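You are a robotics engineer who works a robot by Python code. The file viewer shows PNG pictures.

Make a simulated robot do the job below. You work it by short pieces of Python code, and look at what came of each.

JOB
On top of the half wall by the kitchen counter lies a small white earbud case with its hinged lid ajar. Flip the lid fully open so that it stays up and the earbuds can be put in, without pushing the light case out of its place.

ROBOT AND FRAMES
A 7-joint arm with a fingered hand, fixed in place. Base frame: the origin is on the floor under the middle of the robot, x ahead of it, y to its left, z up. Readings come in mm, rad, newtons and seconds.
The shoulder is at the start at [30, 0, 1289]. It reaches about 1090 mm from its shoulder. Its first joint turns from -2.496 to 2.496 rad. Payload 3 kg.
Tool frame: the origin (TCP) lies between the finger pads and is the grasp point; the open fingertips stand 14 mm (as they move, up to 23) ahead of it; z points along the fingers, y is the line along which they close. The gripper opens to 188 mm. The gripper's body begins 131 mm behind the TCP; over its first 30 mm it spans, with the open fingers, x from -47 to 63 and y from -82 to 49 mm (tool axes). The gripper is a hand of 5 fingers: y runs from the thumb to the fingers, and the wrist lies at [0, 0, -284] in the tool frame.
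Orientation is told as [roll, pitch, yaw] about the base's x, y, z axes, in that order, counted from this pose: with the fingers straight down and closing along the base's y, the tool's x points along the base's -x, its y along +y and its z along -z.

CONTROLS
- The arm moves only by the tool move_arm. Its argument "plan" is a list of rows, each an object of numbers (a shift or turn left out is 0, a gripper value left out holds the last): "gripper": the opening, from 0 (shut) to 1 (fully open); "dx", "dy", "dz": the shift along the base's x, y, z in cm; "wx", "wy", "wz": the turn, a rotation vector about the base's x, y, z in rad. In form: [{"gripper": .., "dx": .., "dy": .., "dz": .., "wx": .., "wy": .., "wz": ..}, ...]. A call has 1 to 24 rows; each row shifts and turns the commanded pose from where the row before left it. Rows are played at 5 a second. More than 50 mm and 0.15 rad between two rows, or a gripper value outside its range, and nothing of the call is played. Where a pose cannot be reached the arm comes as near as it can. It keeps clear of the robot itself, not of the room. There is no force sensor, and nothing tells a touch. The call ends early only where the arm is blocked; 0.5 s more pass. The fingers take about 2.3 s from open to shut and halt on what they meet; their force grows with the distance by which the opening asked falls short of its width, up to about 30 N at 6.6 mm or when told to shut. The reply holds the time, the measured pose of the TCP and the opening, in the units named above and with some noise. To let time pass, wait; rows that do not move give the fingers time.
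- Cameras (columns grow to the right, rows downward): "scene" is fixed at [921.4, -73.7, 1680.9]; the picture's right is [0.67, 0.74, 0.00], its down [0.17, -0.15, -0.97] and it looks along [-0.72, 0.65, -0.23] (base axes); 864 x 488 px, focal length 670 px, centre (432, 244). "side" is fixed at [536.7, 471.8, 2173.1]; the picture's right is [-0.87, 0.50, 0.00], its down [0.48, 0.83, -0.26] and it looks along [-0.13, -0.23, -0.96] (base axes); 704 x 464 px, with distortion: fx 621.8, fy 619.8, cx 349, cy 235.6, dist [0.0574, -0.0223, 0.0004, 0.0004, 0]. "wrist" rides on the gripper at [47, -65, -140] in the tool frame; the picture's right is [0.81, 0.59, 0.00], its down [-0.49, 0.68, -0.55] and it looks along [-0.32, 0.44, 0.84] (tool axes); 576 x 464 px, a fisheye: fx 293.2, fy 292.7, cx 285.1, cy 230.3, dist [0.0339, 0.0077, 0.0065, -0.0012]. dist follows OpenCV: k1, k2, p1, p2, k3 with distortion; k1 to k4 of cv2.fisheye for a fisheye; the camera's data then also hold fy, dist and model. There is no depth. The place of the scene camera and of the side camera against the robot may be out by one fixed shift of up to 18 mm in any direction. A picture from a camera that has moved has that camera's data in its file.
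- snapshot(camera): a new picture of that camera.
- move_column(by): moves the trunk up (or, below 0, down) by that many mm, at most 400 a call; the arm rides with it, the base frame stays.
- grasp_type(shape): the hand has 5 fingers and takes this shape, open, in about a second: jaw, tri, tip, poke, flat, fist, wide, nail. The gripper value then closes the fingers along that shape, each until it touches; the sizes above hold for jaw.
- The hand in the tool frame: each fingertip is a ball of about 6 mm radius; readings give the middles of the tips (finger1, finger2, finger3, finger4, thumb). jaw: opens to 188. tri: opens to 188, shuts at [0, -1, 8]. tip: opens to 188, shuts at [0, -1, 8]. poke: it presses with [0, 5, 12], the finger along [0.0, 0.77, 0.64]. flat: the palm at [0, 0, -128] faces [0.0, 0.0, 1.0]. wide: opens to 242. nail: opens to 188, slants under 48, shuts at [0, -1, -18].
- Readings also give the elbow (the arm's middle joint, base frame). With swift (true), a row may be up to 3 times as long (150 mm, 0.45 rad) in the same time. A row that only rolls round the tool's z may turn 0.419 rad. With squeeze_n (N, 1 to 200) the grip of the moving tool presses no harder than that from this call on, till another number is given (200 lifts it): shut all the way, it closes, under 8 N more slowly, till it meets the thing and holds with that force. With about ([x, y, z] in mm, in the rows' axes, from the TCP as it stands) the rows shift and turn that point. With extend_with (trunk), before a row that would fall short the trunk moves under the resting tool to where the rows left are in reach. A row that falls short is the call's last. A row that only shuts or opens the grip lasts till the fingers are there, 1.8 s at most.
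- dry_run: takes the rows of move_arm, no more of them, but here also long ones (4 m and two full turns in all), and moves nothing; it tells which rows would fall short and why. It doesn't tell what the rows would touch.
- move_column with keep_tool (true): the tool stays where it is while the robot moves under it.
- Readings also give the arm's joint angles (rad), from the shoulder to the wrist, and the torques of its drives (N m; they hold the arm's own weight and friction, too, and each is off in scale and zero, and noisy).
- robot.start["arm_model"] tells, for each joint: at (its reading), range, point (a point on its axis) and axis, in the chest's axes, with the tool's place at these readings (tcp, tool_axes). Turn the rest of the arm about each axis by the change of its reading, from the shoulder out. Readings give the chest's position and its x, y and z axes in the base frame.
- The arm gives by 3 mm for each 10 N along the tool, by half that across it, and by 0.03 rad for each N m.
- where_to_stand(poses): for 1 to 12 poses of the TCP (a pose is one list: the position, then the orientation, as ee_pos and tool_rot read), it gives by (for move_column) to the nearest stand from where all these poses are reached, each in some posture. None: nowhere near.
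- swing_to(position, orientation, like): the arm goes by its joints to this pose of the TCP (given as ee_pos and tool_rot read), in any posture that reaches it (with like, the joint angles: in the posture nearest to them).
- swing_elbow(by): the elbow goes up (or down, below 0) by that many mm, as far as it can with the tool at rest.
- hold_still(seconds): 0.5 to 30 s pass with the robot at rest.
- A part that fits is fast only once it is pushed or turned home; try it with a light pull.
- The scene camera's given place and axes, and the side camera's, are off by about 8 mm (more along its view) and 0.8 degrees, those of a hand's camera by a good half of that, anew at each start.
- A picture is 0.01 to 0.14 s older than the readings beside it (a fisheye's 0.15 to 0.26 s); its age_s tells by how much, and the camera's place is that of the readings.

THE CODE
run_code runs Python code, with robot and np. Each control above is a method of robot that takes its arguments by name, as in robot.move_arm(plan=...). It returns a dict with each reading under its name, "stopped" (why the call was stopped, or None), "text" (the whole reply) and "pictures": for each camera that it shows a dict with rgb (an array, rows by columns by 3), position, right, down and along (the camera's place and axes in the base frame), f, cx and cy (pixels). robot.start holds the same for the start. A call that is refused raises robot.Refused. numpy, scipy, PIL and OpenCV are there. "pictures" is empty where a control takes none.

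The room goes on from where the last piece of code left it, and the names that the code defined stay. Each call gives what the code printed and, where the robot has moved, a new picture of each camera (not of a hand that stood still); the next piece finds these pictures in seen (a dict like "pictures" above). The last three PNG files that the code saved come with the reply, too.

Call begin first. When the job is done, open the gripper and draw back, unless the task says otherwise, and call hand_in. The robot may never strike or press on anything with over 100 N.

Request:
begin()

```text
The code runs in /workdir/runs/start0.
time: 0.0
ee_pos: [243.1, 297.9, 1522.5]
tool_rot: [0.0, -0.001, 0.002]
grip_width: 188.1
shape: jaw
fingertips: [[95.2, -30.8, 7.4], [59.0, 81.2, 7.1], [-58.9, 81.1, 8.0], [-94.4, -31.4, 7.6], [0.8, -99.8, 7.9]]
joint angles: [-0.813, 0.075, -0.061, 0.215, 0.136, 0.684, -0.668]
joint torques: [0.11, -8.27, 1.2, -3.9, 0.03, 0.17, -0.03]
elbow: [117.9, 135.2, 1811.4]
trunk travel left (down, up): [-397.0, 93.0]
chest position: [0.3, -0.1, 1373.4]
chest axes: [[1.0, 0.0, 0.0], [0.0, 1.0, 0.0], [0.0, 0.0, 1.0]]
at 0 s; pictures: scene, wrist, side
```

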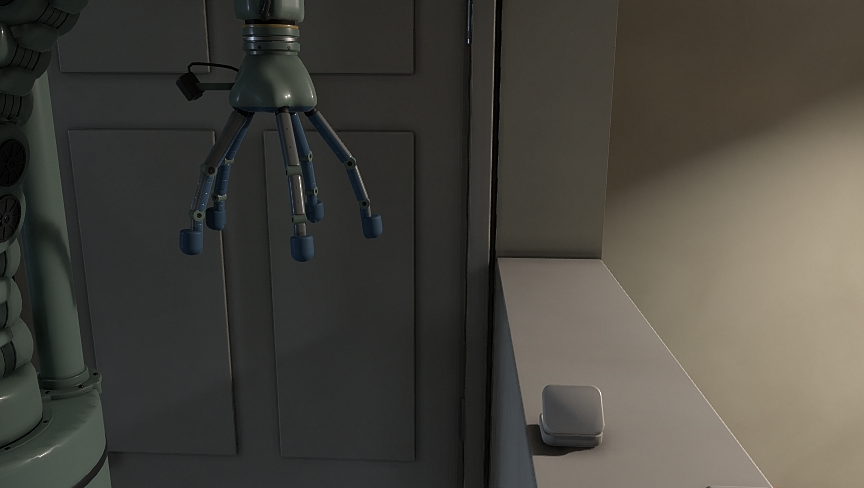

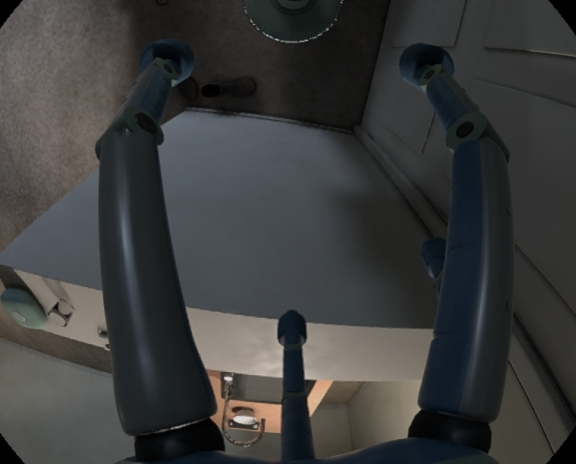

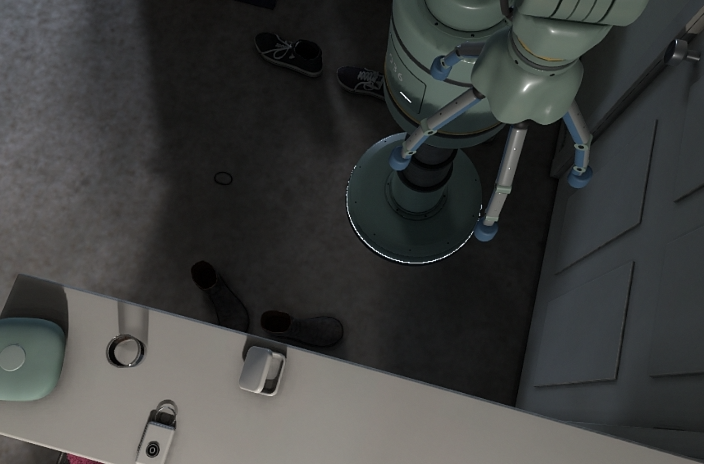

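```python
from PIL import Image
import cv2
S=robot.start
print(S.keys())
for k,p in S['pictures'].items():
    print(k,{a:b for a,b in p.items() if a!='rgb'})
print(S['arm_model'])
def crop(p,box,s,name,gain=1.0):
    im=p['rgb'] if isinstance(p,dict) else p
    x0,y0,x1,y1=box
    c=im[y0:y1,x0:x1].astype(float)
    c=np.clip(255*(c/255*gain)**0.8,0,255).astype(np.uint8)
    c=cv2.resize(c,None,fx=s,fy=s,interpolation=cv2.INTER_CUBIC)
    Image.fromarray(c).save(name)
crop(S['pictures']['scene'],(520,370,630,470),8,'a.png',1.5)
crop(S['pictures']['side'],(220,325,310,415),9,'b.png',1.3)
```

```text
dict_keys(['stopped', 'text', 'time', 'ee_pos', 'tool_rot', 'grip_width', 'shape', 'fingertips', 'joint angles', 'joint torques', 'elbow', 'trunk travel left (down, up)', 'chest position', 'chest axes', 'pictures', 'arm_model'])
scene {'position': array([ 921.4,  -73.7, 1680.9]), 'right': array([0.6675, 0.7446, 0.    ]), 'down': array([ 0.1698, -0.1523, -0.9736]), 'along': array([-0.7249,  0.6499, -0.2281]), 'f': 670.4, 'cx': 432.0, 'cy': 244.0, 'age_s': 0.038}
wrist {'position': array([ 196.2,  232.3, 1663.3]), 'right': array([-8.085e-01,  5.885e-01, -1.000e-04]), 'down': array([0.493 , 0.6774, 0.546 ]), 'along': array([ 0.3213,  0.4414, -0.8378]), 'f': 293.2, 'cx': 285.1, 'cy': 230.3, 'fy': 292.7, 'dist': array([ 0.0339,  0.0077,  0.0065, -0.0012]), 'model': 'fisheye', 'age_s': 0.235}
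side {'position': array([ 536.7,  471.8, 2173.1]), 'right': array([-0.8655,  0.501 ,  0.    ]), 'down': array([ 0.4831,  0.8346, -0.2648]), 'along': array([-0.1327, -0.2292, -0.9643]), 'f': 621.8, 'cx': 349.0, 'cy': 235.6, 'fy': 619.8, 'dist': array([ 0.0574, -0.0223,  0.0004,  0.0004,  0.    ]), 'model': 'radial', 'age_s': 0.074}
{'at': [-0.8128, 0.07453, -0.06178, 0.21537, 0.13579, 0.68365, -0.66776], 'range': [[-2.46091, 2.46091], [-0.41888, 0.64577], [-0.62832, 0.62832], [-0.29671, 0.64577], [-2.86234, 2.86234], [-0.68068, 0.68068], [-3.00197, 3.00197]], 'point': [[30.0, 0.0, -85.0], [39.3, 9.8, 120.4], [55.0, 31.9, 238.5], [118.9, 139.4, 438.0], [152.1, 181.6, 466.0], [243.5, 297.6, 432.8], [243.5, 297.6, 372.8]], 'axis': [[0.0, 0.0, -1.0], [-2.1787, 2.0624, 0.0], [1.3408, 1.4164, -0.443], [-2.9578, 2.6495, -0.4813], [0.5488, 0.6966, 0.4621], [-2.3563, 1.8568, -0.0008], [0.0003, -0.0001, -1.0]], 'slides': [False, False, False, False, False, False, False], 'tcp': [243.6, 297.5, 149.0], 'tool_axes': [[-1.0, -0.0003, -0.0003], [-0.0003, 1.0, -0.0001], [0.0003, -0.0001, -1.0]]}
at 0 s; pictures: a.png, b.png
```

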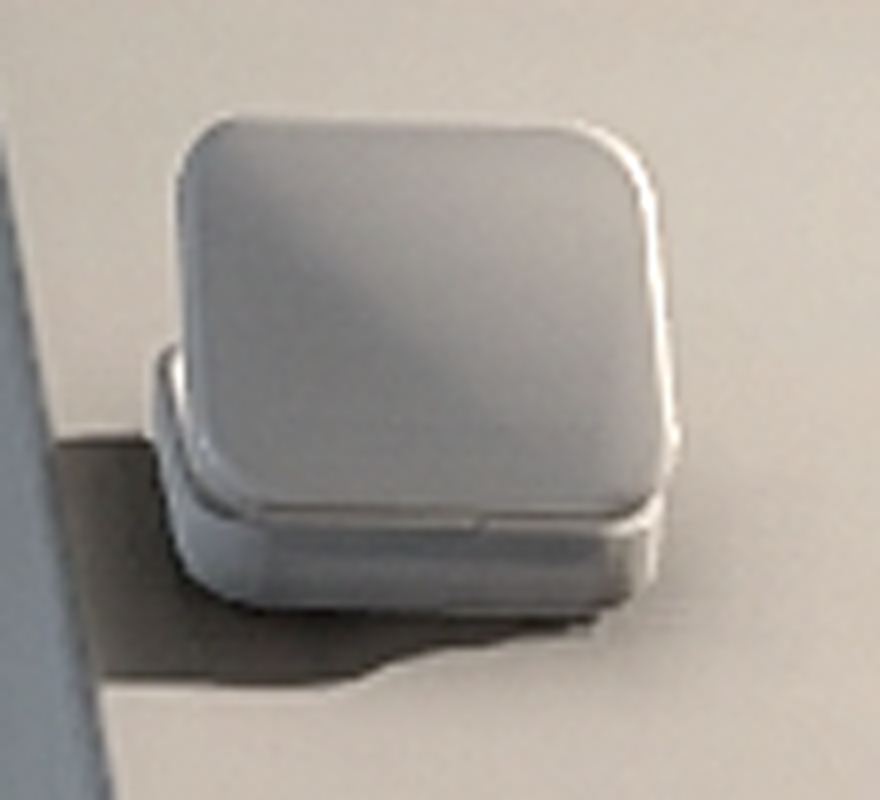

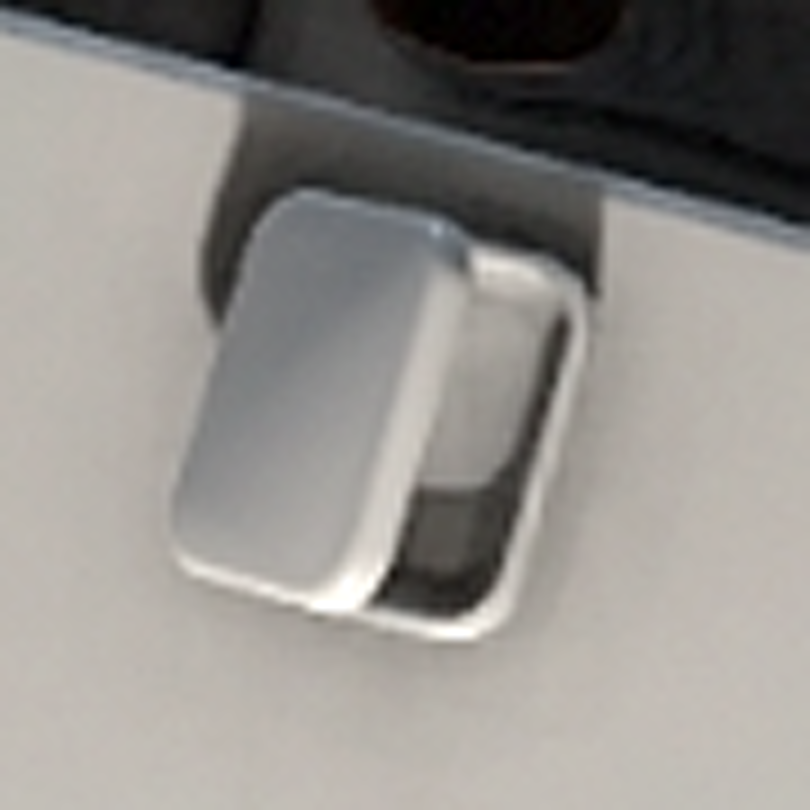

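```python
from scipy.spatial.transform import Rotation as Rot
np.set_printoptions(precision=3,suppress=True,linewidth=150)
def Kof(p): return np.array([[p['f'],0,p['cx']],[0,p.get('fy',p['f']),p['cy']],[0,0,1.]])
def Rof(p): return np.array([p['right'],p['down'],p['along']],float)
def ray(p,u,v):
    pt=np.array([[[u,v]]],float)
    m=p.get('model')
    if m=='fisheye': n=cv2.fisheye.undistortPoints(pt,Kof(p),np.array(p['dist'],float))[0,0]
    elif m=='radial': n=cv2.undistortPoints(pt,Kof(p),np.array(p['dist'],float))[0,0]
    else: n=np.array([(u-p['cx'])/p['f'],(v-p['cy'])/p['f']])
    d=Rof(p).T@np.array([n[0],n[1],1]); return np.array(p['position'],float),d/np.linalg.norm(d)
def proj(p,X):
    X=np.atleast_2d(np.array(X,float)); c=(X-p['position'])@Rof(p).T
    m=p.get('model')
    if m=='fisheye':
        r=np.hypot(c[:,0],c[:,1]); th=np.arctan2(r,c[:,2]); k=p['dist']
        td=th*(1+k[0]*th**2+k[1]*th**4+k[2]*th**6+k[3]*th**8)
        return np.c_[p['cx']+p['f']*td*c[:,0]/np.maximum(r,1e-9),p['cy']+p['fy']*td*c[:,1]/np.maximum(r,1e-9)]
    d=np.array(p['dist'],float) if m=='radial' else np.zeros(5)
    return cv2.projectPoints(c,np.zeros(3),np.zeros(3),Kof(p),d)[0][:,0]
def tri(rays):
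    A=np.zeros((3,3));b=np.zeros(3)
    for o,d in rays:
        M=np.eye(3)-np.outer(d,d);A+=M;b+=M@o
    X=np.linalg.solve(A,b)
    return X,[np.linalg.norm(np.cross(X-o,d)) for o,d in rays]
def onz(p,u,v,z):
    o,d=ray(p,u,v); return o+d*(z-o[2])/d[2]
sc=S['pictures']['scene'];sd=S['pictures']['side'];wr=S['pictures']['wrist']
# lid front top corners
a=lambda x,y:(520+x/8-.5,370+y/8-.5)
b=lambda x,y:(220+x/9-.5,325+y/9-.5)
print(tri([ray(sc,*a(410,125)),ray(sd,*b(395,420))]))
print(tri([ray(sc,*a(430,505)),ray(sd,*b(215,380))]))
print(tri([ray(sc,*a(420,310)),ray(sd,*b(305,400))]))
tips=np.array(S['fingertips'])
def Rtool(rot): return Rot.from_euler('xyz',rot).as_matrix()@np.diag([-1,1,-1.])
W=np.array(S['ee_pos'])+tips@Rtool(S['tool_rot']).T
print(W);print(proj(sc,W));print(proj(sd,W));print(proj(wr,W))
for z in [1330,1350,1370,1390]:
    print(z,onz(sc,499,258,z),onz(sc,537,487,z),onz(sc,601,259,z),onz(sc,772,487,z),onz(sd,20,274,z),onz(sd,516,407,z),onz(sd,0,434,z))
```

```text
(array([ 599.904,  384.301, 1425.439]), [np.float64(4.411225292420877), np.float64(4.411225292420612)])
(array([ 620.571,  363.55 , 1395.569]), [np.float64(5.105605583428694), np.float64(5.105605583428662)])
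(array([ 610.076,  374.12 , 1410.553]), [np.float64(4.727047271441662), np.float64(4.727047271441385)])
[[ 147.969  266.91  1515.005]
 [ 183.945  378.982 1515.341]
 [ 301.846  379.118 1514.559]
 [ 337.57   266.689 1514.994]
 [ 242.508  198.099 1514.599]]
[[217.234 226.266]
 [311.942 218.489]
 [366.461 233.52 ]
 [298.12  254.366]
 [194.103 248.97 ]]
[[549.098  78.245]
 [580.027 170.063]
 [491.314 220.754]
 [410.209 153.971]
 [448.708  69.72 ]]
[[405.138  66.219]
 [426.913 248.738]
 [286.379 319.866]
 [146.157 248.022]
 [168.735  65.737]]
1330 [  -3.259  944.875 1330.   ] [ 583.904  355.906 1330.   ] [ 145.085 1097.723 1330.   ] [ 725.22   513.544 1330.   ] [ 836.449   93.596 1330.   ] [ 349.108  579.987 1330.   ] [ 935.682  276.053 1330.   ]
1350 [  49.444  886.82  1350.   ] [ 603.14  331.42 1350.  ] [ 189.332 1030.956 1350.   ] [ 736.402  480.074 1350.   ] [ 829.338  102.567 1350.   ] [ 353.558  577.421 1350.   ] [ 926.217  280.696 1350.   ]
1370 [ 102.146  828.765 1370.   ] [ 622.376  306.934 1370.   ] [ 233.579  964.189 1370.   ] [ 747.583  446.603 1370.   ] [ 822.227  111.539 1370.   ] [ 358.008  574.855 1370.   ] [ 916.752  285.34  1370.   ]
1390 [ 154.848  770.71  1390.   ] [ 641.612  282.448 1390.   ] [ 277.826  897.423 1390.   ] [ 758.765  413.132 1390.   ] [ 815.117  120.511 1390.   ] [ 362.458  572.288 1390.   ] [ 907.288  289.983 1390.   ]
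at 0 s; pictures: none, as the robot has not moved
```

```python
log=[]
def rec(r,pics=None):
    log.append((r,pics))
r=robot.grasp_type(shape='poke')
print(r['text'])
P={c:robot.snapshot(camera=c) for c in ['scene','side','wrist']}
print(P['scene'].keys(), P['scene']['text'])
crop(P['scene']['pictures']['scene'],(160,60,400,280),4,'a.png',2)
crop(P['side']['pictures']['side'],(380,20,620,260),4,'b.png',2)
crop(S['pictures']['scene'],(160,60,400,280),4,'c.png',2)
```

```text
time: 1.6
ee_pos: [243.1, 297.9, 1522.6]
tool_rot: [0.0, -0.001, 0.002]
grip_width: 0.0
shape: poke
fingertips: [[13.1, -4.7, -46.8], [9.3, 12.3, -48.7], [-8.3, 11.7, -48.4], [-13.7, -4.4, -47.2], [-0.5, 5.0, 7.8]]
joint angles: [-0.813, 0.075, -0.061, 0.215, 0.136, 0.684, -0.668]
joint torques: [-0.11, -8.68, 1.35, -3.86, 0.04, 0.07, 0.0]
elbow: [117.9, 135.2, 1811.4]
trunk travel left (down, up): [-397.0, 93.0]
chest position: [0.3, -0.1, 1373.4]
chest axes: [[1.0, 0.0, 0.0], [0.0, 1.0, 0.0], [0.0, 0.0, 1.0]]
dict_keys(['stopped', 'text', 'taken', 'pictures']) taken
at 2 s; pictures: scene, wrist, side, a.png, b.png, c.png
```

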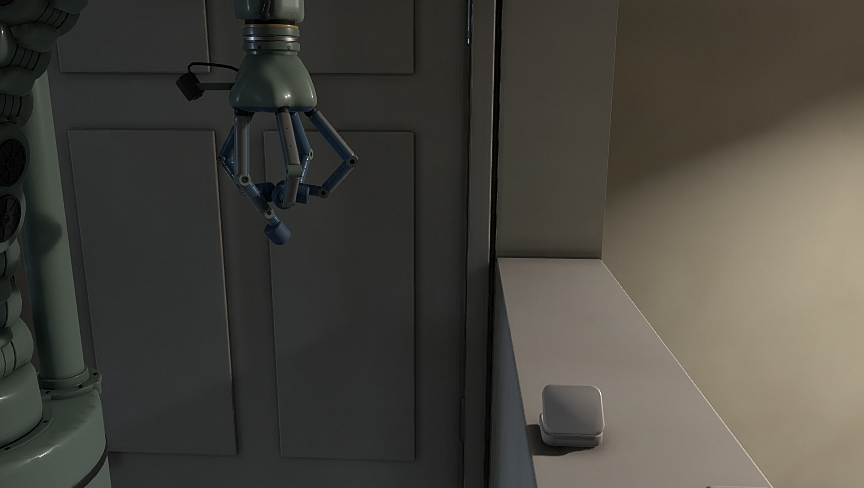

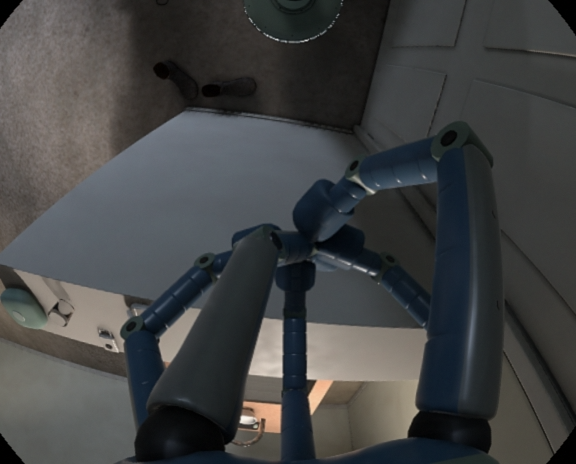

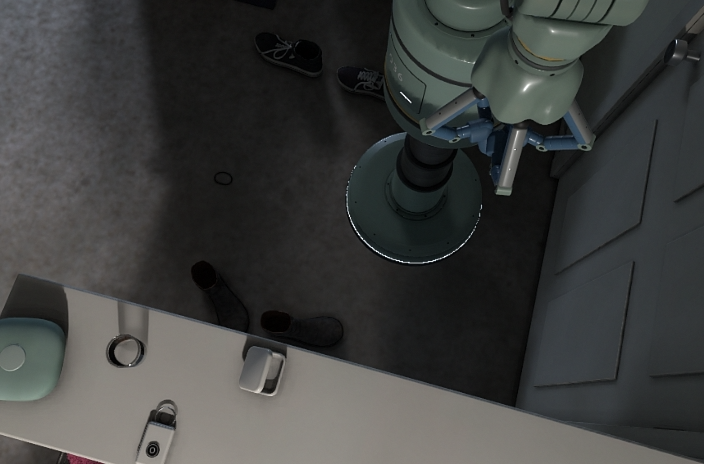

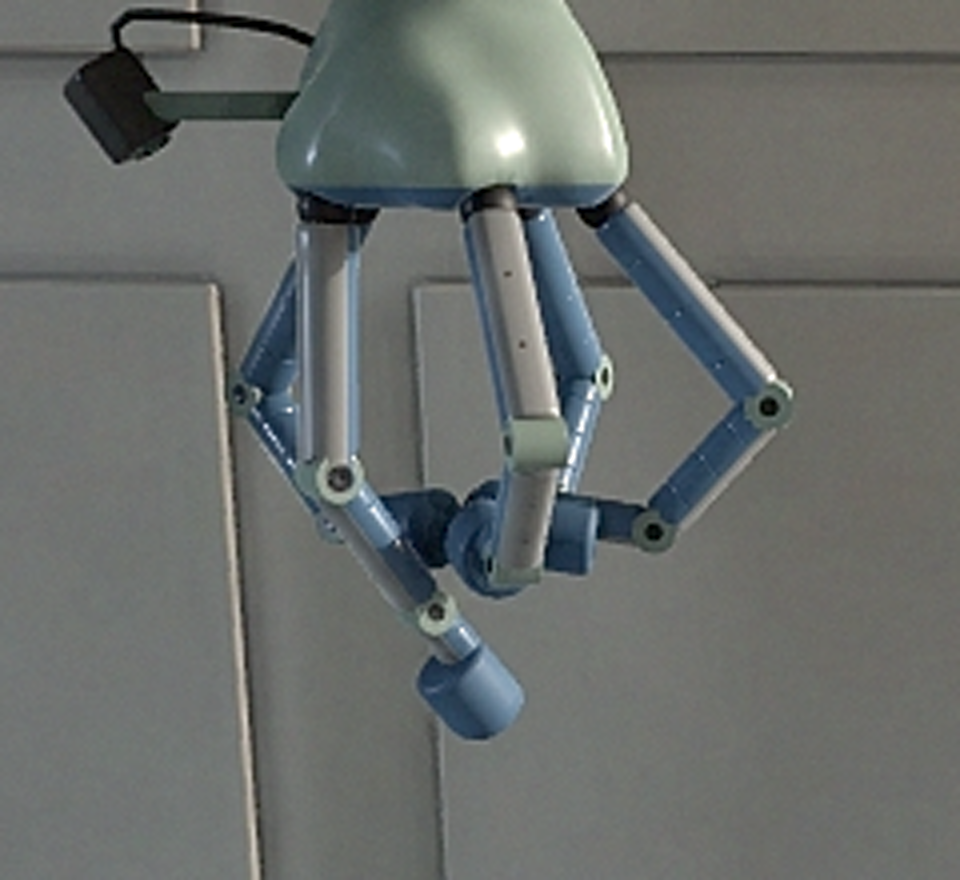

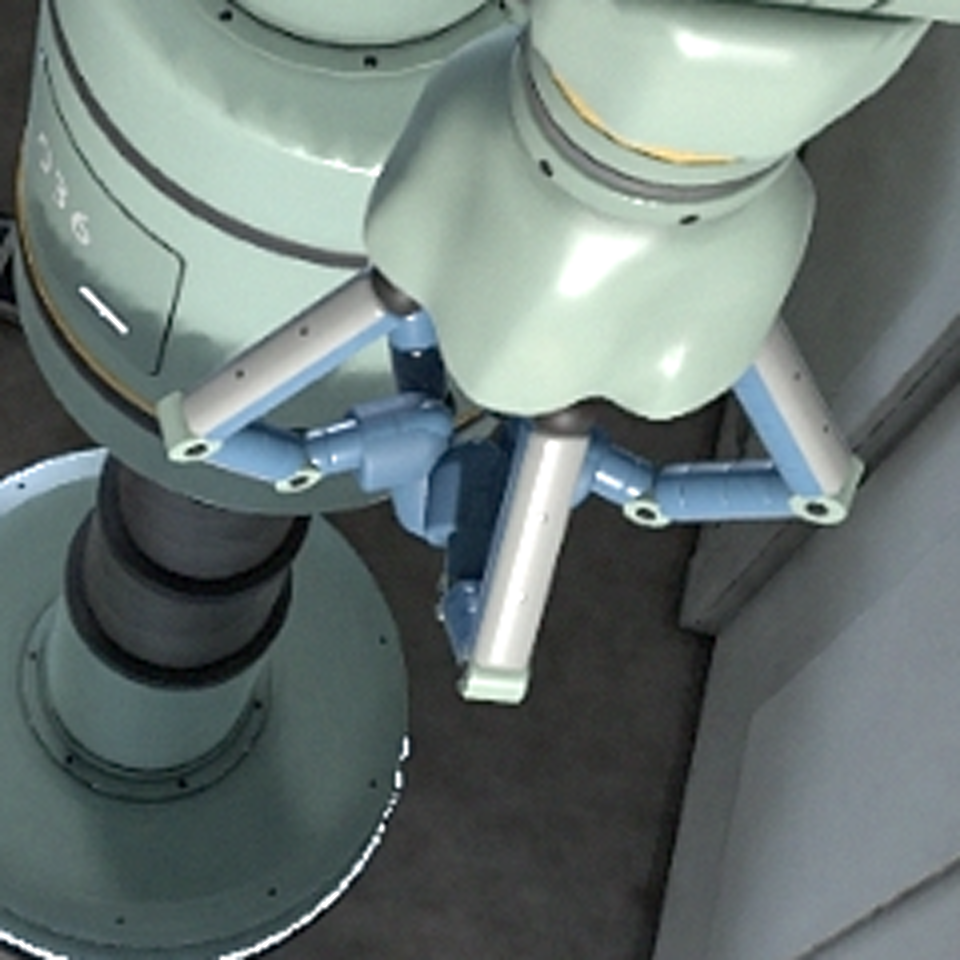

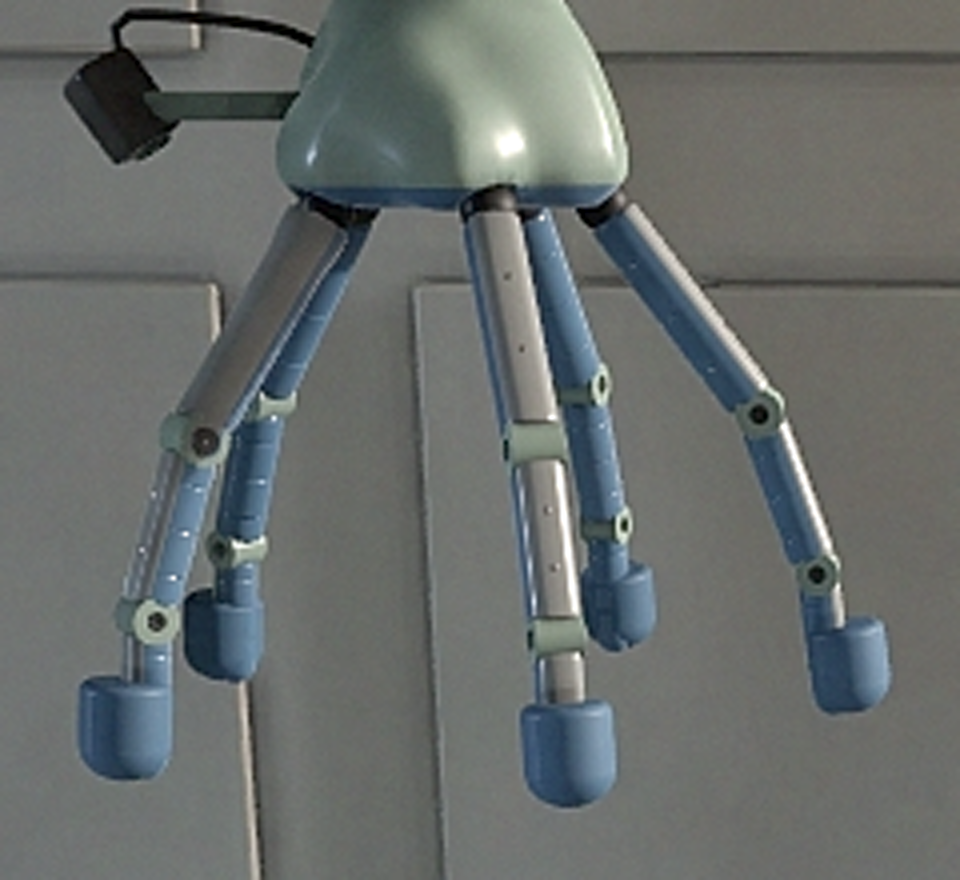

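```python
Z=np.array([0,0,1.])
eh=np.array([0.707,0.707,0]);ef=np.array([-0.707,0.707,0])
C0=np.array([610,375,1400.])
def Rpose(a,yaw=0,side=0):
    a=np.radians(a)
    y=-ef*np.cos(a)+Z*np.sin(a); z=-ef*np.sin(a)-Z*np.cos(a)
    y/=np.linalg.norm(y); z/=np.linalg.norm(z)
    R=np.c_[np.cross(y,z),y,z]
    return Rot.from_rotvec(Z*np.radians(yaw)).as_matrix()@Rot.from_rotvec(ef/np.linalg.norm(ef)*np.radians(side)).as_matrix()@R
def rpy(R): return Rot.from_matrix(R@np.diag([-1,1,-1.])).as_euler('xyz')
cur=r
def rows_to(p0,R0,p1,R1,step=40,astep=0.12):
    d=np.array(p1,float)-p0; w=Rot.from_matrix(R1@R0.T).as_rotvec()
    n=int(max(1,np.ceil(np.linalg.norm(d)/step),np.ceil(np.linalg.norm(w)/astep)))
    return [dict(dx=d[0]/n/10,dy=d[1]/n/10,dz=d[2]/n/10,wx=w[0]/n,wy=w[1]/n,wz=w[2]/n) for i in range(n)]
for a_ in [0,20,30,40,50]:
    R=Rpose(a_)
    poses=[list(C0+ef*f+Z*h)+list(rpy(R)) for f,h in [(60,10),(20,10),(-30,40),(40,100)]]
    print(a_,robot.where_to_stand(poses=[[float(x) for x in p] for p in poses])['text'])
p0=np.array(cur['ee_pos']);R0=Rtool(cur['tool_rot'])
rows=rows_to(p0,R0,C0+ef*40+Z*110,Rpose(35))
print(len(rows));print(robot.dry_run(plan=rows)['text'])
```

```text
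0 by: None
20 by: None
30 by: None
40 by: None
50 by: None
20
would fall short: row 13, 14, 15, 16, 17, 18, 19, 20 (row 13: joint 6 at its end (1 is at the shoulder); short by 11.0 mm and 0.07 rad; no clear posture reaches the last pose from here; it does with the tool turned by [0.297, -0.297, 0.297] rad about the base axes; with extend_with the robot looks for a place from which the rows are in reach)
fingertips at the last pose, as now bent (base frame): [[569.0, 434.0, 1547.0], [575.0, 422.0, 1557.0], [563.0, 410.0, 1557.0], [551.0, 416.0, 1547.0], [588.0, 397.0, 1507.0]]
at 2 s; pictures: scene, wrist, side
```

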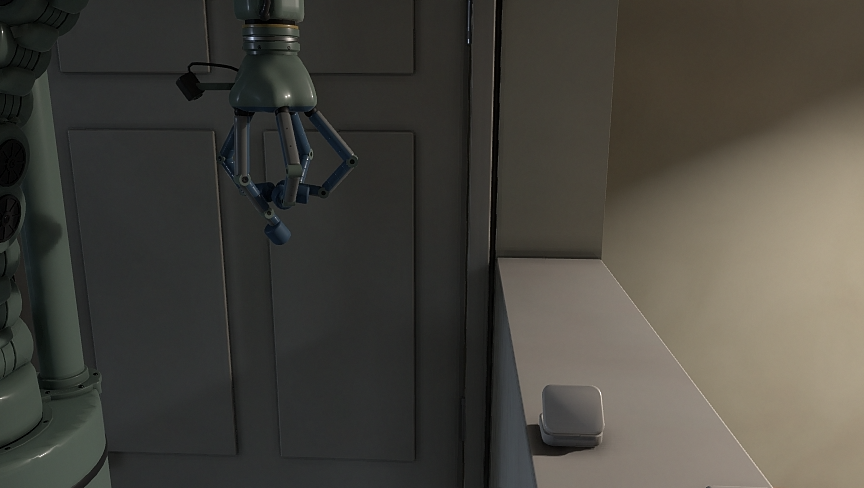

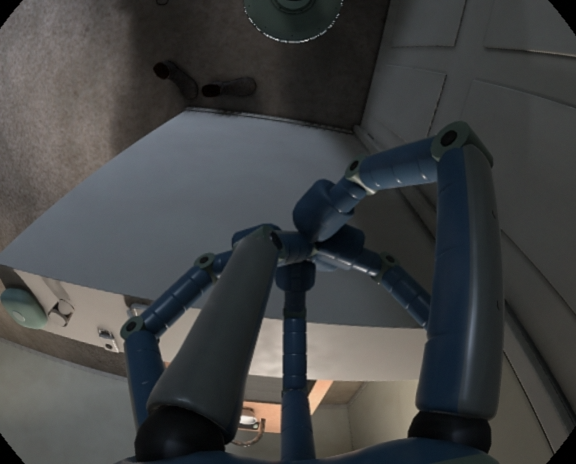

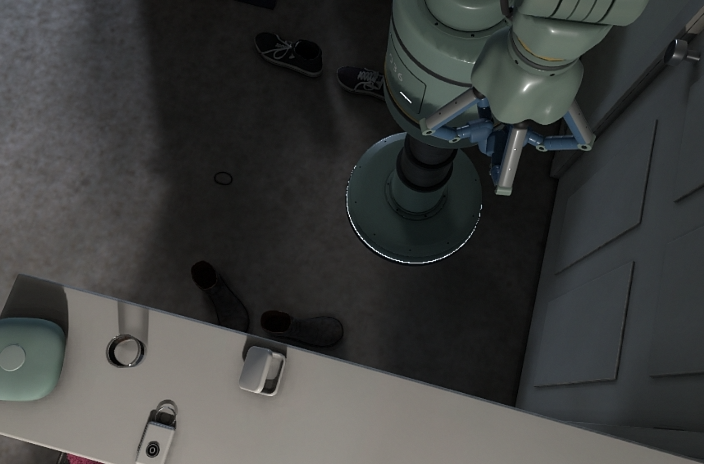

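```python
for a_ in [0,20,40]:
  for s_ in [-15,-30,-45,-60,-80]:
    R=Rpose(a_,0,s_)
    poses=[list(C0+ef*f+Z*h)+list(rpy(R)) for f,h in [(60,10),(20,10),(-30,40),(40,100)]]
    print(a_,s_,robot.where_to_stand(poses=[[float(x) for x in p] for p in poses])['text'], R[:,2], R@np.array([0,.77,.64]))
```

```text
0 -15 by: None [ 0.183  0.183 -0.966] [ 0.662 -0.427 -0.618]
0 -30 by: 0.0 [ 0.354  0.354 -0.866] [ 0.771 -0.318 -0.554]
0 -45 by: 0.0 [ 0.5    0.5   -0.707] [ 0.864 -0.224 -0.453]
0 -60 by: 0.0 [ 0.612  0.612 -0.5  ] [ 0.936 -0.153 -0.32 ]
0 -80 by: 0.0 [ 0.696  0.696 -0.174] [ 0.99  -0.099 -0.111]
20 -15 by: None [ 0.414 -0.07  -0.908] [ 0.728 -0.605 -0.327]
20 -30 by: 0.0 [ 0.574  0.09  -0.814] [ 0.786 -0.547 -0.293]
20 -45 by: 0.0 [ 0.712  0.228 -0.664] [ 0.835 -0.497 -0.239]
20 -60 by: 0.0 [ 0.817  0.334 -0.47 ] [ 0.873 -0.459 -0.169]
20 -80 by: 0.0 [ 0.896  0.413 -0.163] [ 0.902 -0.431 -0.059]
40 -15 by: None [ 0.595 -0.314 -0.74 ] [ 0.707 -0.709  0.005]
40 -30 by: 0.0 [ 0.725 -0.184 -0.663] [ 0.706 -0.71   0.004]
40 -45 by: 0.0 [ 0.838 -0.071 -0.542] [ 0.706 -0.71   0.003]
40 -60 by: 0.0 [ 0.924  0.015 -0.383] [ 0.705 -0.711  0.002]
40 -80 by: 0.0 [ 0.988  0.079 -0.133] [ 0.705 -0.711  0.001]
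at 2 s; pictures: scene, wrist, side
```

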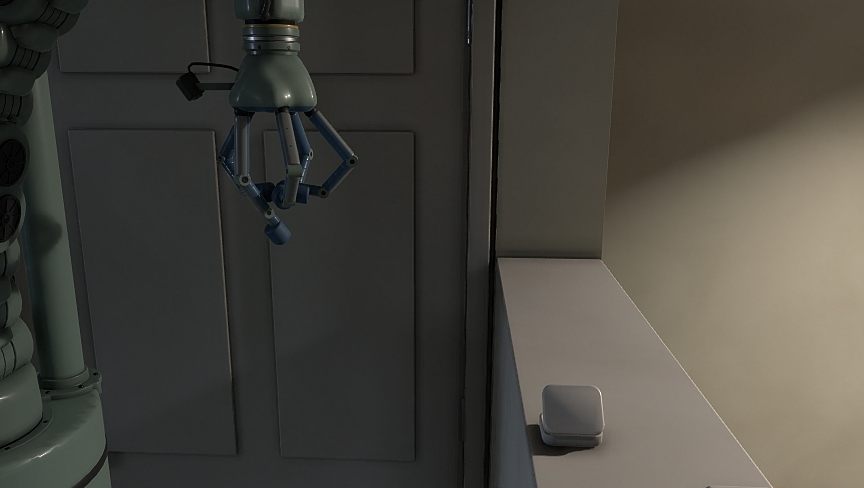

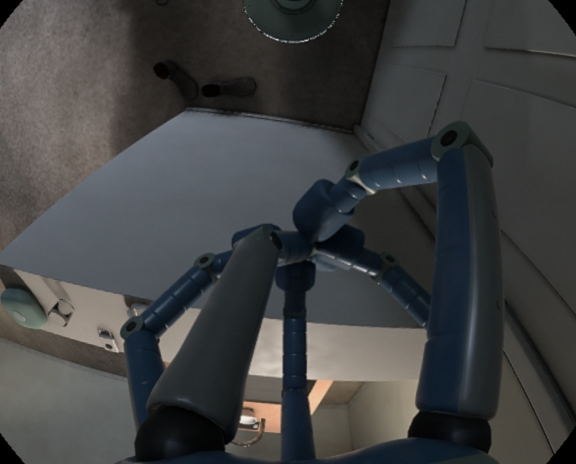

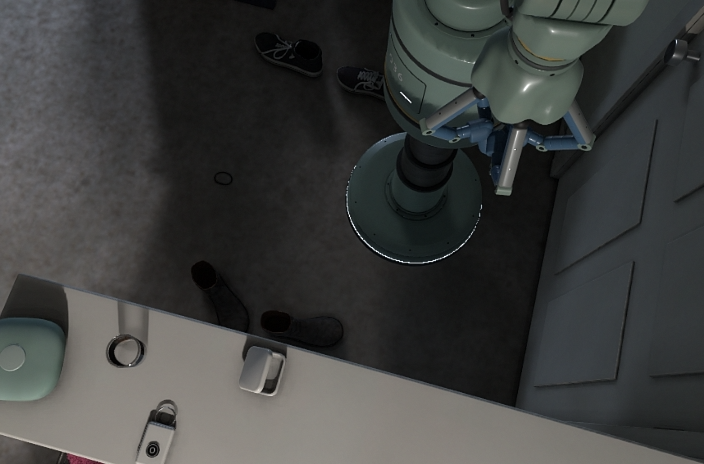

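```python
cur=robot.grasp_type(shape='jaw')
cur=robot.move_column(by=60)
print(cur['text'])
def pose(): return np.array(cur['ee_pos'],float),Rtool(cur['tool_rot'])
def goto(p1,R1,step=40,astep=0.12,dry=False,**kw):
    global cur
    p0,R0=pose()
    rows=rows_to(p0,R0,p1,R1,step,astep)
    rows=[{k:float(v) for k,v in r.items()} for r in rows]
    t=robot.dry_run(plan=rows[:24])['text']
    if dry or 'would fall short' in t:
        print(t); return False
    for i in range(0,len(rows),24):
        cur=robot.move_arm(plan=rows[i:i+24],**kw)
        if cur['stopped']: print('STOPPED',cur['stopped']); return False
    return True
views=[]
def shot(cams=('wrist','scene','side')):
    global cur
    cur=robot.hold_still(seconds=0.5)
    d={c:robot.snapshot(camera=c)['pictures'][c] for c in cams}
    d['r']=cur; views.append(d); return d
goto(C0+Z*150-eh*30,Rpose(20,0,-45))
print(cur['text'])
v=shot()
```

```text
time: 3.9
ee_pos: [243.4, 297.0, 1582.6]
tool_rot: [0.0, -0.001, 0.002]
grip_width: 188.1
shape: jaw
fingertips: [[94.7, -31.4, 8.2], [59.0, 80.3, 8.0], [-58.9, 81.0, 8.3], [-95.4, -31.2, 8.6], [0.6, -101.0, 8.1]]
joint angles: [-0.82, 0.075, -0.059, 0.216, 0.129, 0.682, -0.665]
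joint torques: [0.32, -8.47, 1.31, -3.33, -0.02, -0.03, 0.03]
elbow: [119.6, 137.3, 1871.3]
trunk travel left (down, up): [-457.0, 33.0]
chest position: [-0.7, 0.2, 1434.4]
chest axes: [[1.0, 0.0, 0.0], [0.0, 1.0, 0.0], [0.0, 0.0, 1.0]]
time: 8.8
ee_pos: [588.8, 355.9, 1550.0]
tool_rot: [0.34, 0.785, -2.363]
grip_width: 188.1
shape: jaw
fingertips: [[94.7, -31.4, 8.2], [59.0, 80.3, 8.0], [-58.9, 81.0, 8.3], [-95.4, -31.2, 8.6], [0.6, -101.0, 8.1]]
joint angles: [-0.199, 0.091, -0.38, 0.304, 0.585, 0.244, 1.44]
joint torques: [-0.42, -10.82, 5.64, -4.29, -0.06, -0.67, 0.03]
elbow: [178.6, 199.8, 1781.6]
joints allow a turn about the tool's z of: [1.571, -5.061]
trunk travel left (down, up): [-457.0, 33.0]
chest position: [-0.8, 0.4, 1434.4]
chest axes: [[1.0, 0.0, 0.0001], [0.0, 1.0, -0.0001], [-0.0001, 0.0001, 1.0]]
at 9 s; pictures: scene, wrist, side
```

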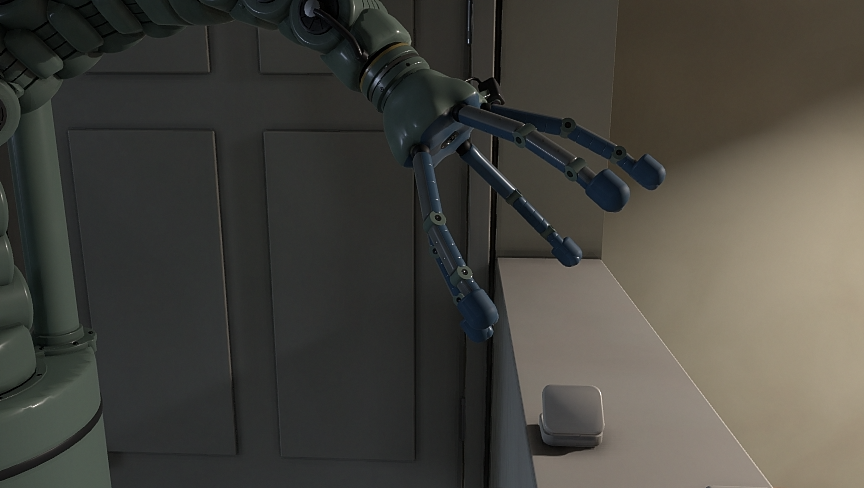

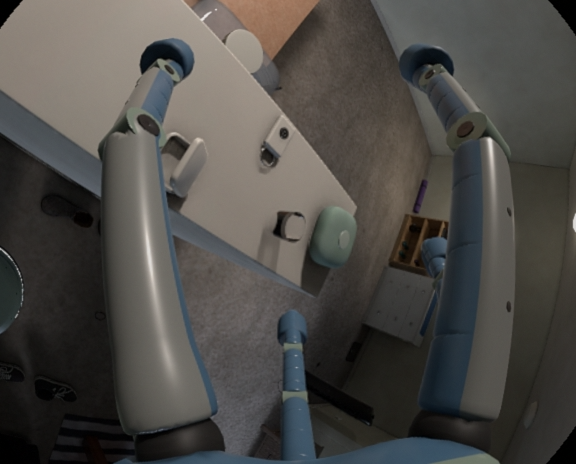

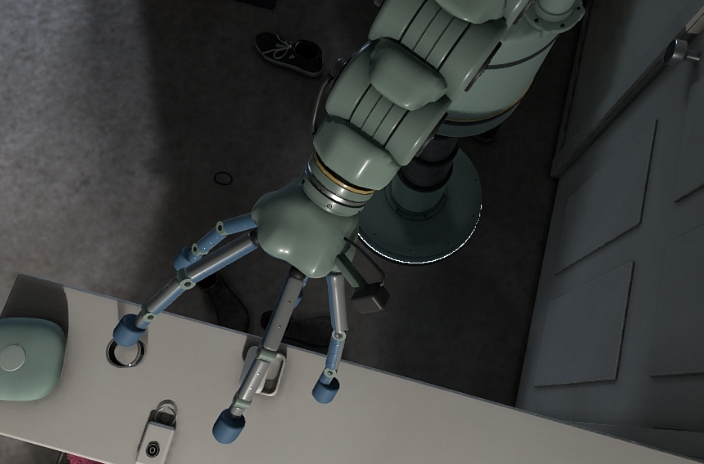

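```python
def tipsW(p,R,tips=None):
    t=np.array(cur['fingertips'] if tips is None else tips)
    return p+t@R.T
def loc(X): 
    d=np.atleast_2d(X)-C0; return np.c_[d@eh,d@ef,np.atleast_2d(X)[:,2]]
def wristcam(p,R):
    w=dict(wr); 
    R0=Rtool(S['tool_rot']);p0=np.array(S['ee_pos'])
    w['position']=p+R@R0.T@(wr['position']-p0)
    for k in ['right','down','along']: w[k]=R@R0.T@wr[k]
    return w
for p,R in [(C0+Z*75-eh*40+ef*20,Rpose(20,0,-45)),(C0+Z*60-eh*50+ef*40,Rpose(40,0,-45)),(C0+Z*20-eh*70-ef*10,Rpose(0,0,-80)),(C0+Z*30-eh*70-ef*10,Rpose(-15,0,-70))]:
    print(loc(tipsW(p,R)));w=wristcam(p,R);print('cam',loc(w['position']),proj(w,C0),np.linalg.norm(w['position']-C0))
goto(C0+Z*75-eh*40+ef*20,Rpose(20,0,-45))
v=shot()
def cropat(p,X,half,s,name,gain=1.2):
    u,vv=proj(p,X)[0]; H,Wd=p['rgb'].shape[:2]
    x0=int(np.clip(u-half,0,Wd-2*half));y0=int(np.clip(vv-half,0,H-2*half))
    crop(p,(x0,y0,x0+2*half,y0+2*half),s,name,gain); print(name,'origin',x0,y0,'scale',s)
cropat(v['wrist'],C0,70,7,'a.png')
```

```text
[[  40.007   46.692 1528.919]
 [ -12.38   -58.186 1530.826]
 [ -95.705  -58.946 1447.428]
 [ -94.177   46.367 1394.281]
 [  -9.756  112.117 1445.612]]
cam [[ -84.57   129.698 1585.901]] [[254.886 170.903]] 241.95061236398655
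[[  35.68    58.767 1508.248]
 [ -40.435  -26.653 1533.887]
 [-123.945  -27.382 1450.675]
 [ -98.595   58.357 1373.701]
 [   0.73   112.137 1410.126]]
cam [[ -63.348  180.671 1539.678]] [[264.328 148.102]] 237.01464806509568
[[ -45.463   21.398 1511.837]
 [ -51.858  -90.285 1476.714]
 [ -72.033  -90.985 1360.554]
 [ -78.074   21.198 1324.556]
 [ -61.899   90.988 1419.184]]
cam [[-200.524   55.499 1490.636]] [[270.286 162.692]] 226.97557741124783
[[ -37.789   22.45  1519.06 ]
 [ -23.013  -85.478 1475.69 ]
 [ -62.888  -86.077 1364.739]
 [-102.386   22.36  1340.274]
 [ -86.987   89.642 1436.83 ]]
cam [[-197.7     16.824 1526.393]] [[289.032 177.834]] 235.27795732516444
a.png origin 183 99 scale 7
at 11 s; pictures: scene, wrist, side, a.png
```

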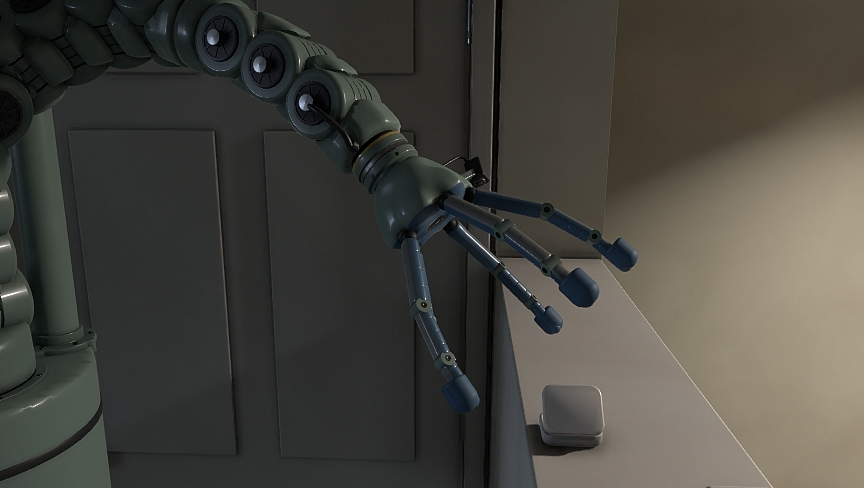

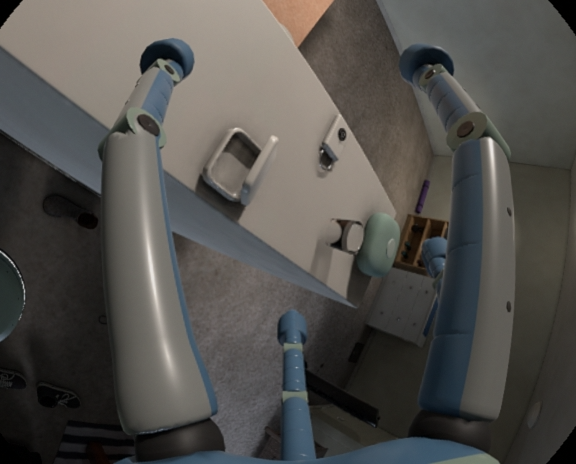

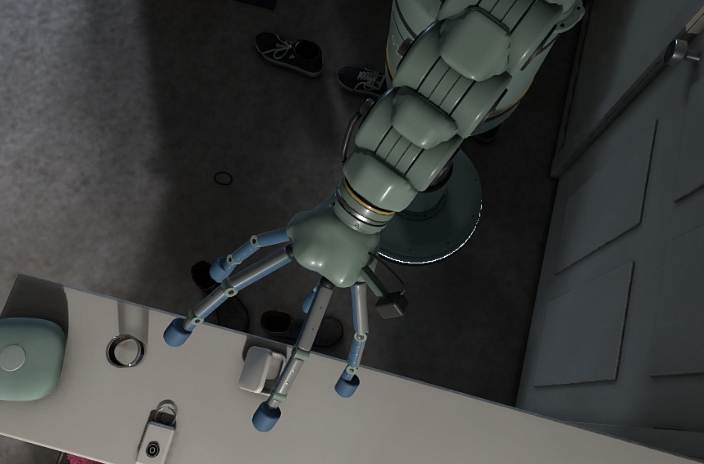

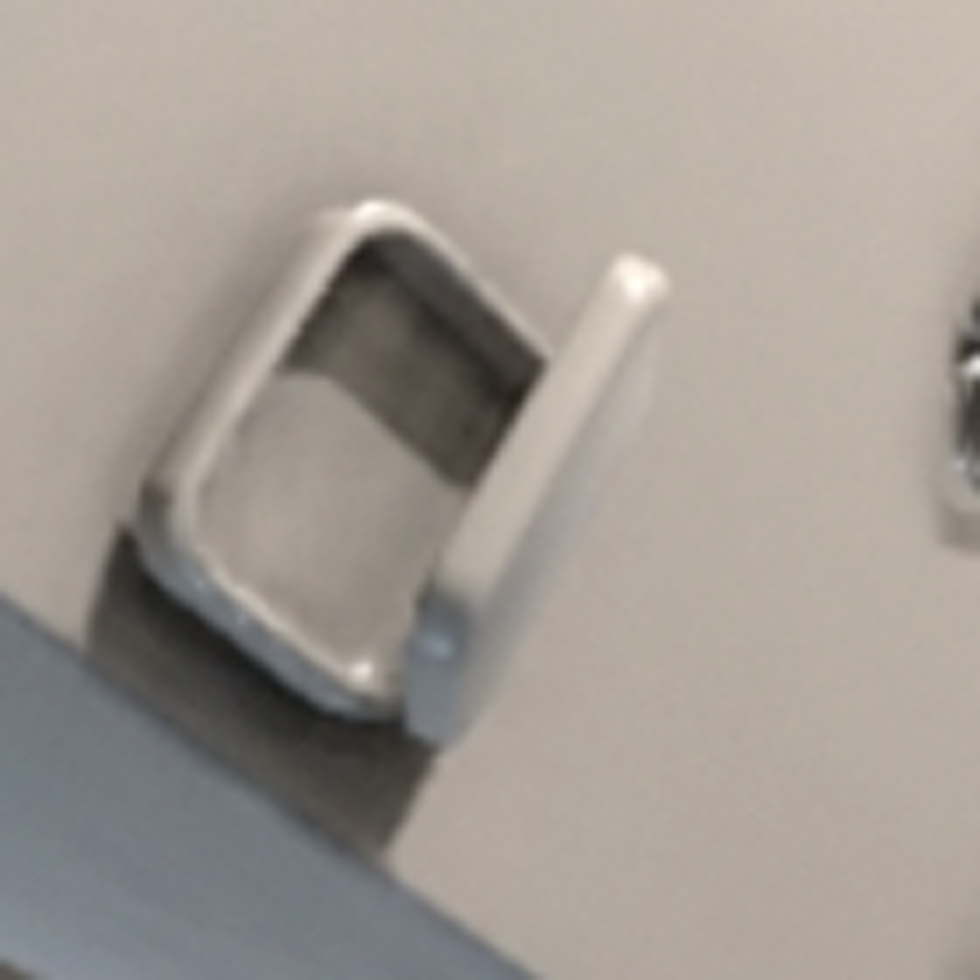

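```python
goto(C0+Z*65-eh*50+ef*40,Rpose(45,0,-45))
v=shot()
cropat(v['wrist'],C0,70,7,'a.png')
goto(C0+Z*70-eh*120+ef*0,Rpose(10,0,-70))
goto(C0+Z*20-eh*110-ef*50,Rpose(0,0,-85))
p,R=C0-Z*45-eh*95-ef*70,Rpose(0,0,-90)
print(loc(tipsW(p,R)));w=wristcam(p,R);print('cam',loc(w['position']),proj(w,C0),np.linalg.norm(w['position']-C0))
v=shot()
cropat(v['wrist'],C0,70,7,'b.png')
print(cur['text'])
```

```text
a.png origin 181 71 scale 7
would fall short: row 4, 5, 6, 7 (row 4: joint 3, 7 at its end (1 is at the shoulder); short by 6.0 mm and 0.052 rad; the last pose is in reach with the trunk moved by -50.0 mm; with extend_with the robot looks for a place from which the rows are in reach)
fingertips at the last pose, as now bent (base frame): [[538.0, 342.0, 1554.0], [594.0, 242.0, 1527.0], [565.0, 213.0, 1416.0], [491.0, 295.0, 1375.0], [475.0, 375.0, 1460.0]]
would fall short: row 3, 4, 5, 6, 7, 8, 9 (row 3: joint 3, 7 at its end (1 is at the shoulder); short by 8.0 mm and 0.07 rad; another posture of the arm reaches the last pose; with extend_with the robot looks for a place from which the rows are in reach)
fingertips at the last pose, as now bent (base frame): [[558.0, 295.0, 1513.0], [635.0, 213.0, 1477.0], [627.0, 205.0, 1360.0], [546.0, 282.0, 1324.0], [503.0, 338.0, 1418.0]]
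[[ -86.773  -38.584 1449.7  ]
 [ -86.973 -150.267 1414.   ]
 [ -86.673 -150.967 1296.1  ]
 [ -86.373  -38.784 1259.6  ]
 [ -86.873   31.006 1355.6  ]]
cam [[-235.797   -4.483 1401.89 ]] [[279.31   56.113]] 235.88280099340975
b.png origin 181 71 scale 7
time: 14.1
ee_pos: [546.3, 367.8, 1466.0]
tool_rot: [0.784, 0.788, -2.354]
grip_width: 188.1
shape: jaw
fingertips: [[94.7, -31.4, 8.2], [59.0, 80.3, 8.0], [-58.9, 81.0, 8.3], [-95.4, -31.2, 8.6], [0.6, -101.0, 8.1]]
joint angles: [-0.513, 0.171, -0.504, 0.304, -0.253, 0.307, 2.527]
joint torques: [-0.08, -11.48, 5.23, -2.74, -1.22, 0.01, 0.09]
elbow: [130.6, 288.3, 1697.5]
trunk travel left (down, up): [-457.0, 33.0]
chest position: [-0.7, 0.2, 1434.3]
chest axes: [[1.0, 0.0, 0.0], [0.0, 1.0, 0.0], [0.0, 0.0, 1.0]]
at 14 s; pictures: scene, wrist, side, a.png, b.png
```

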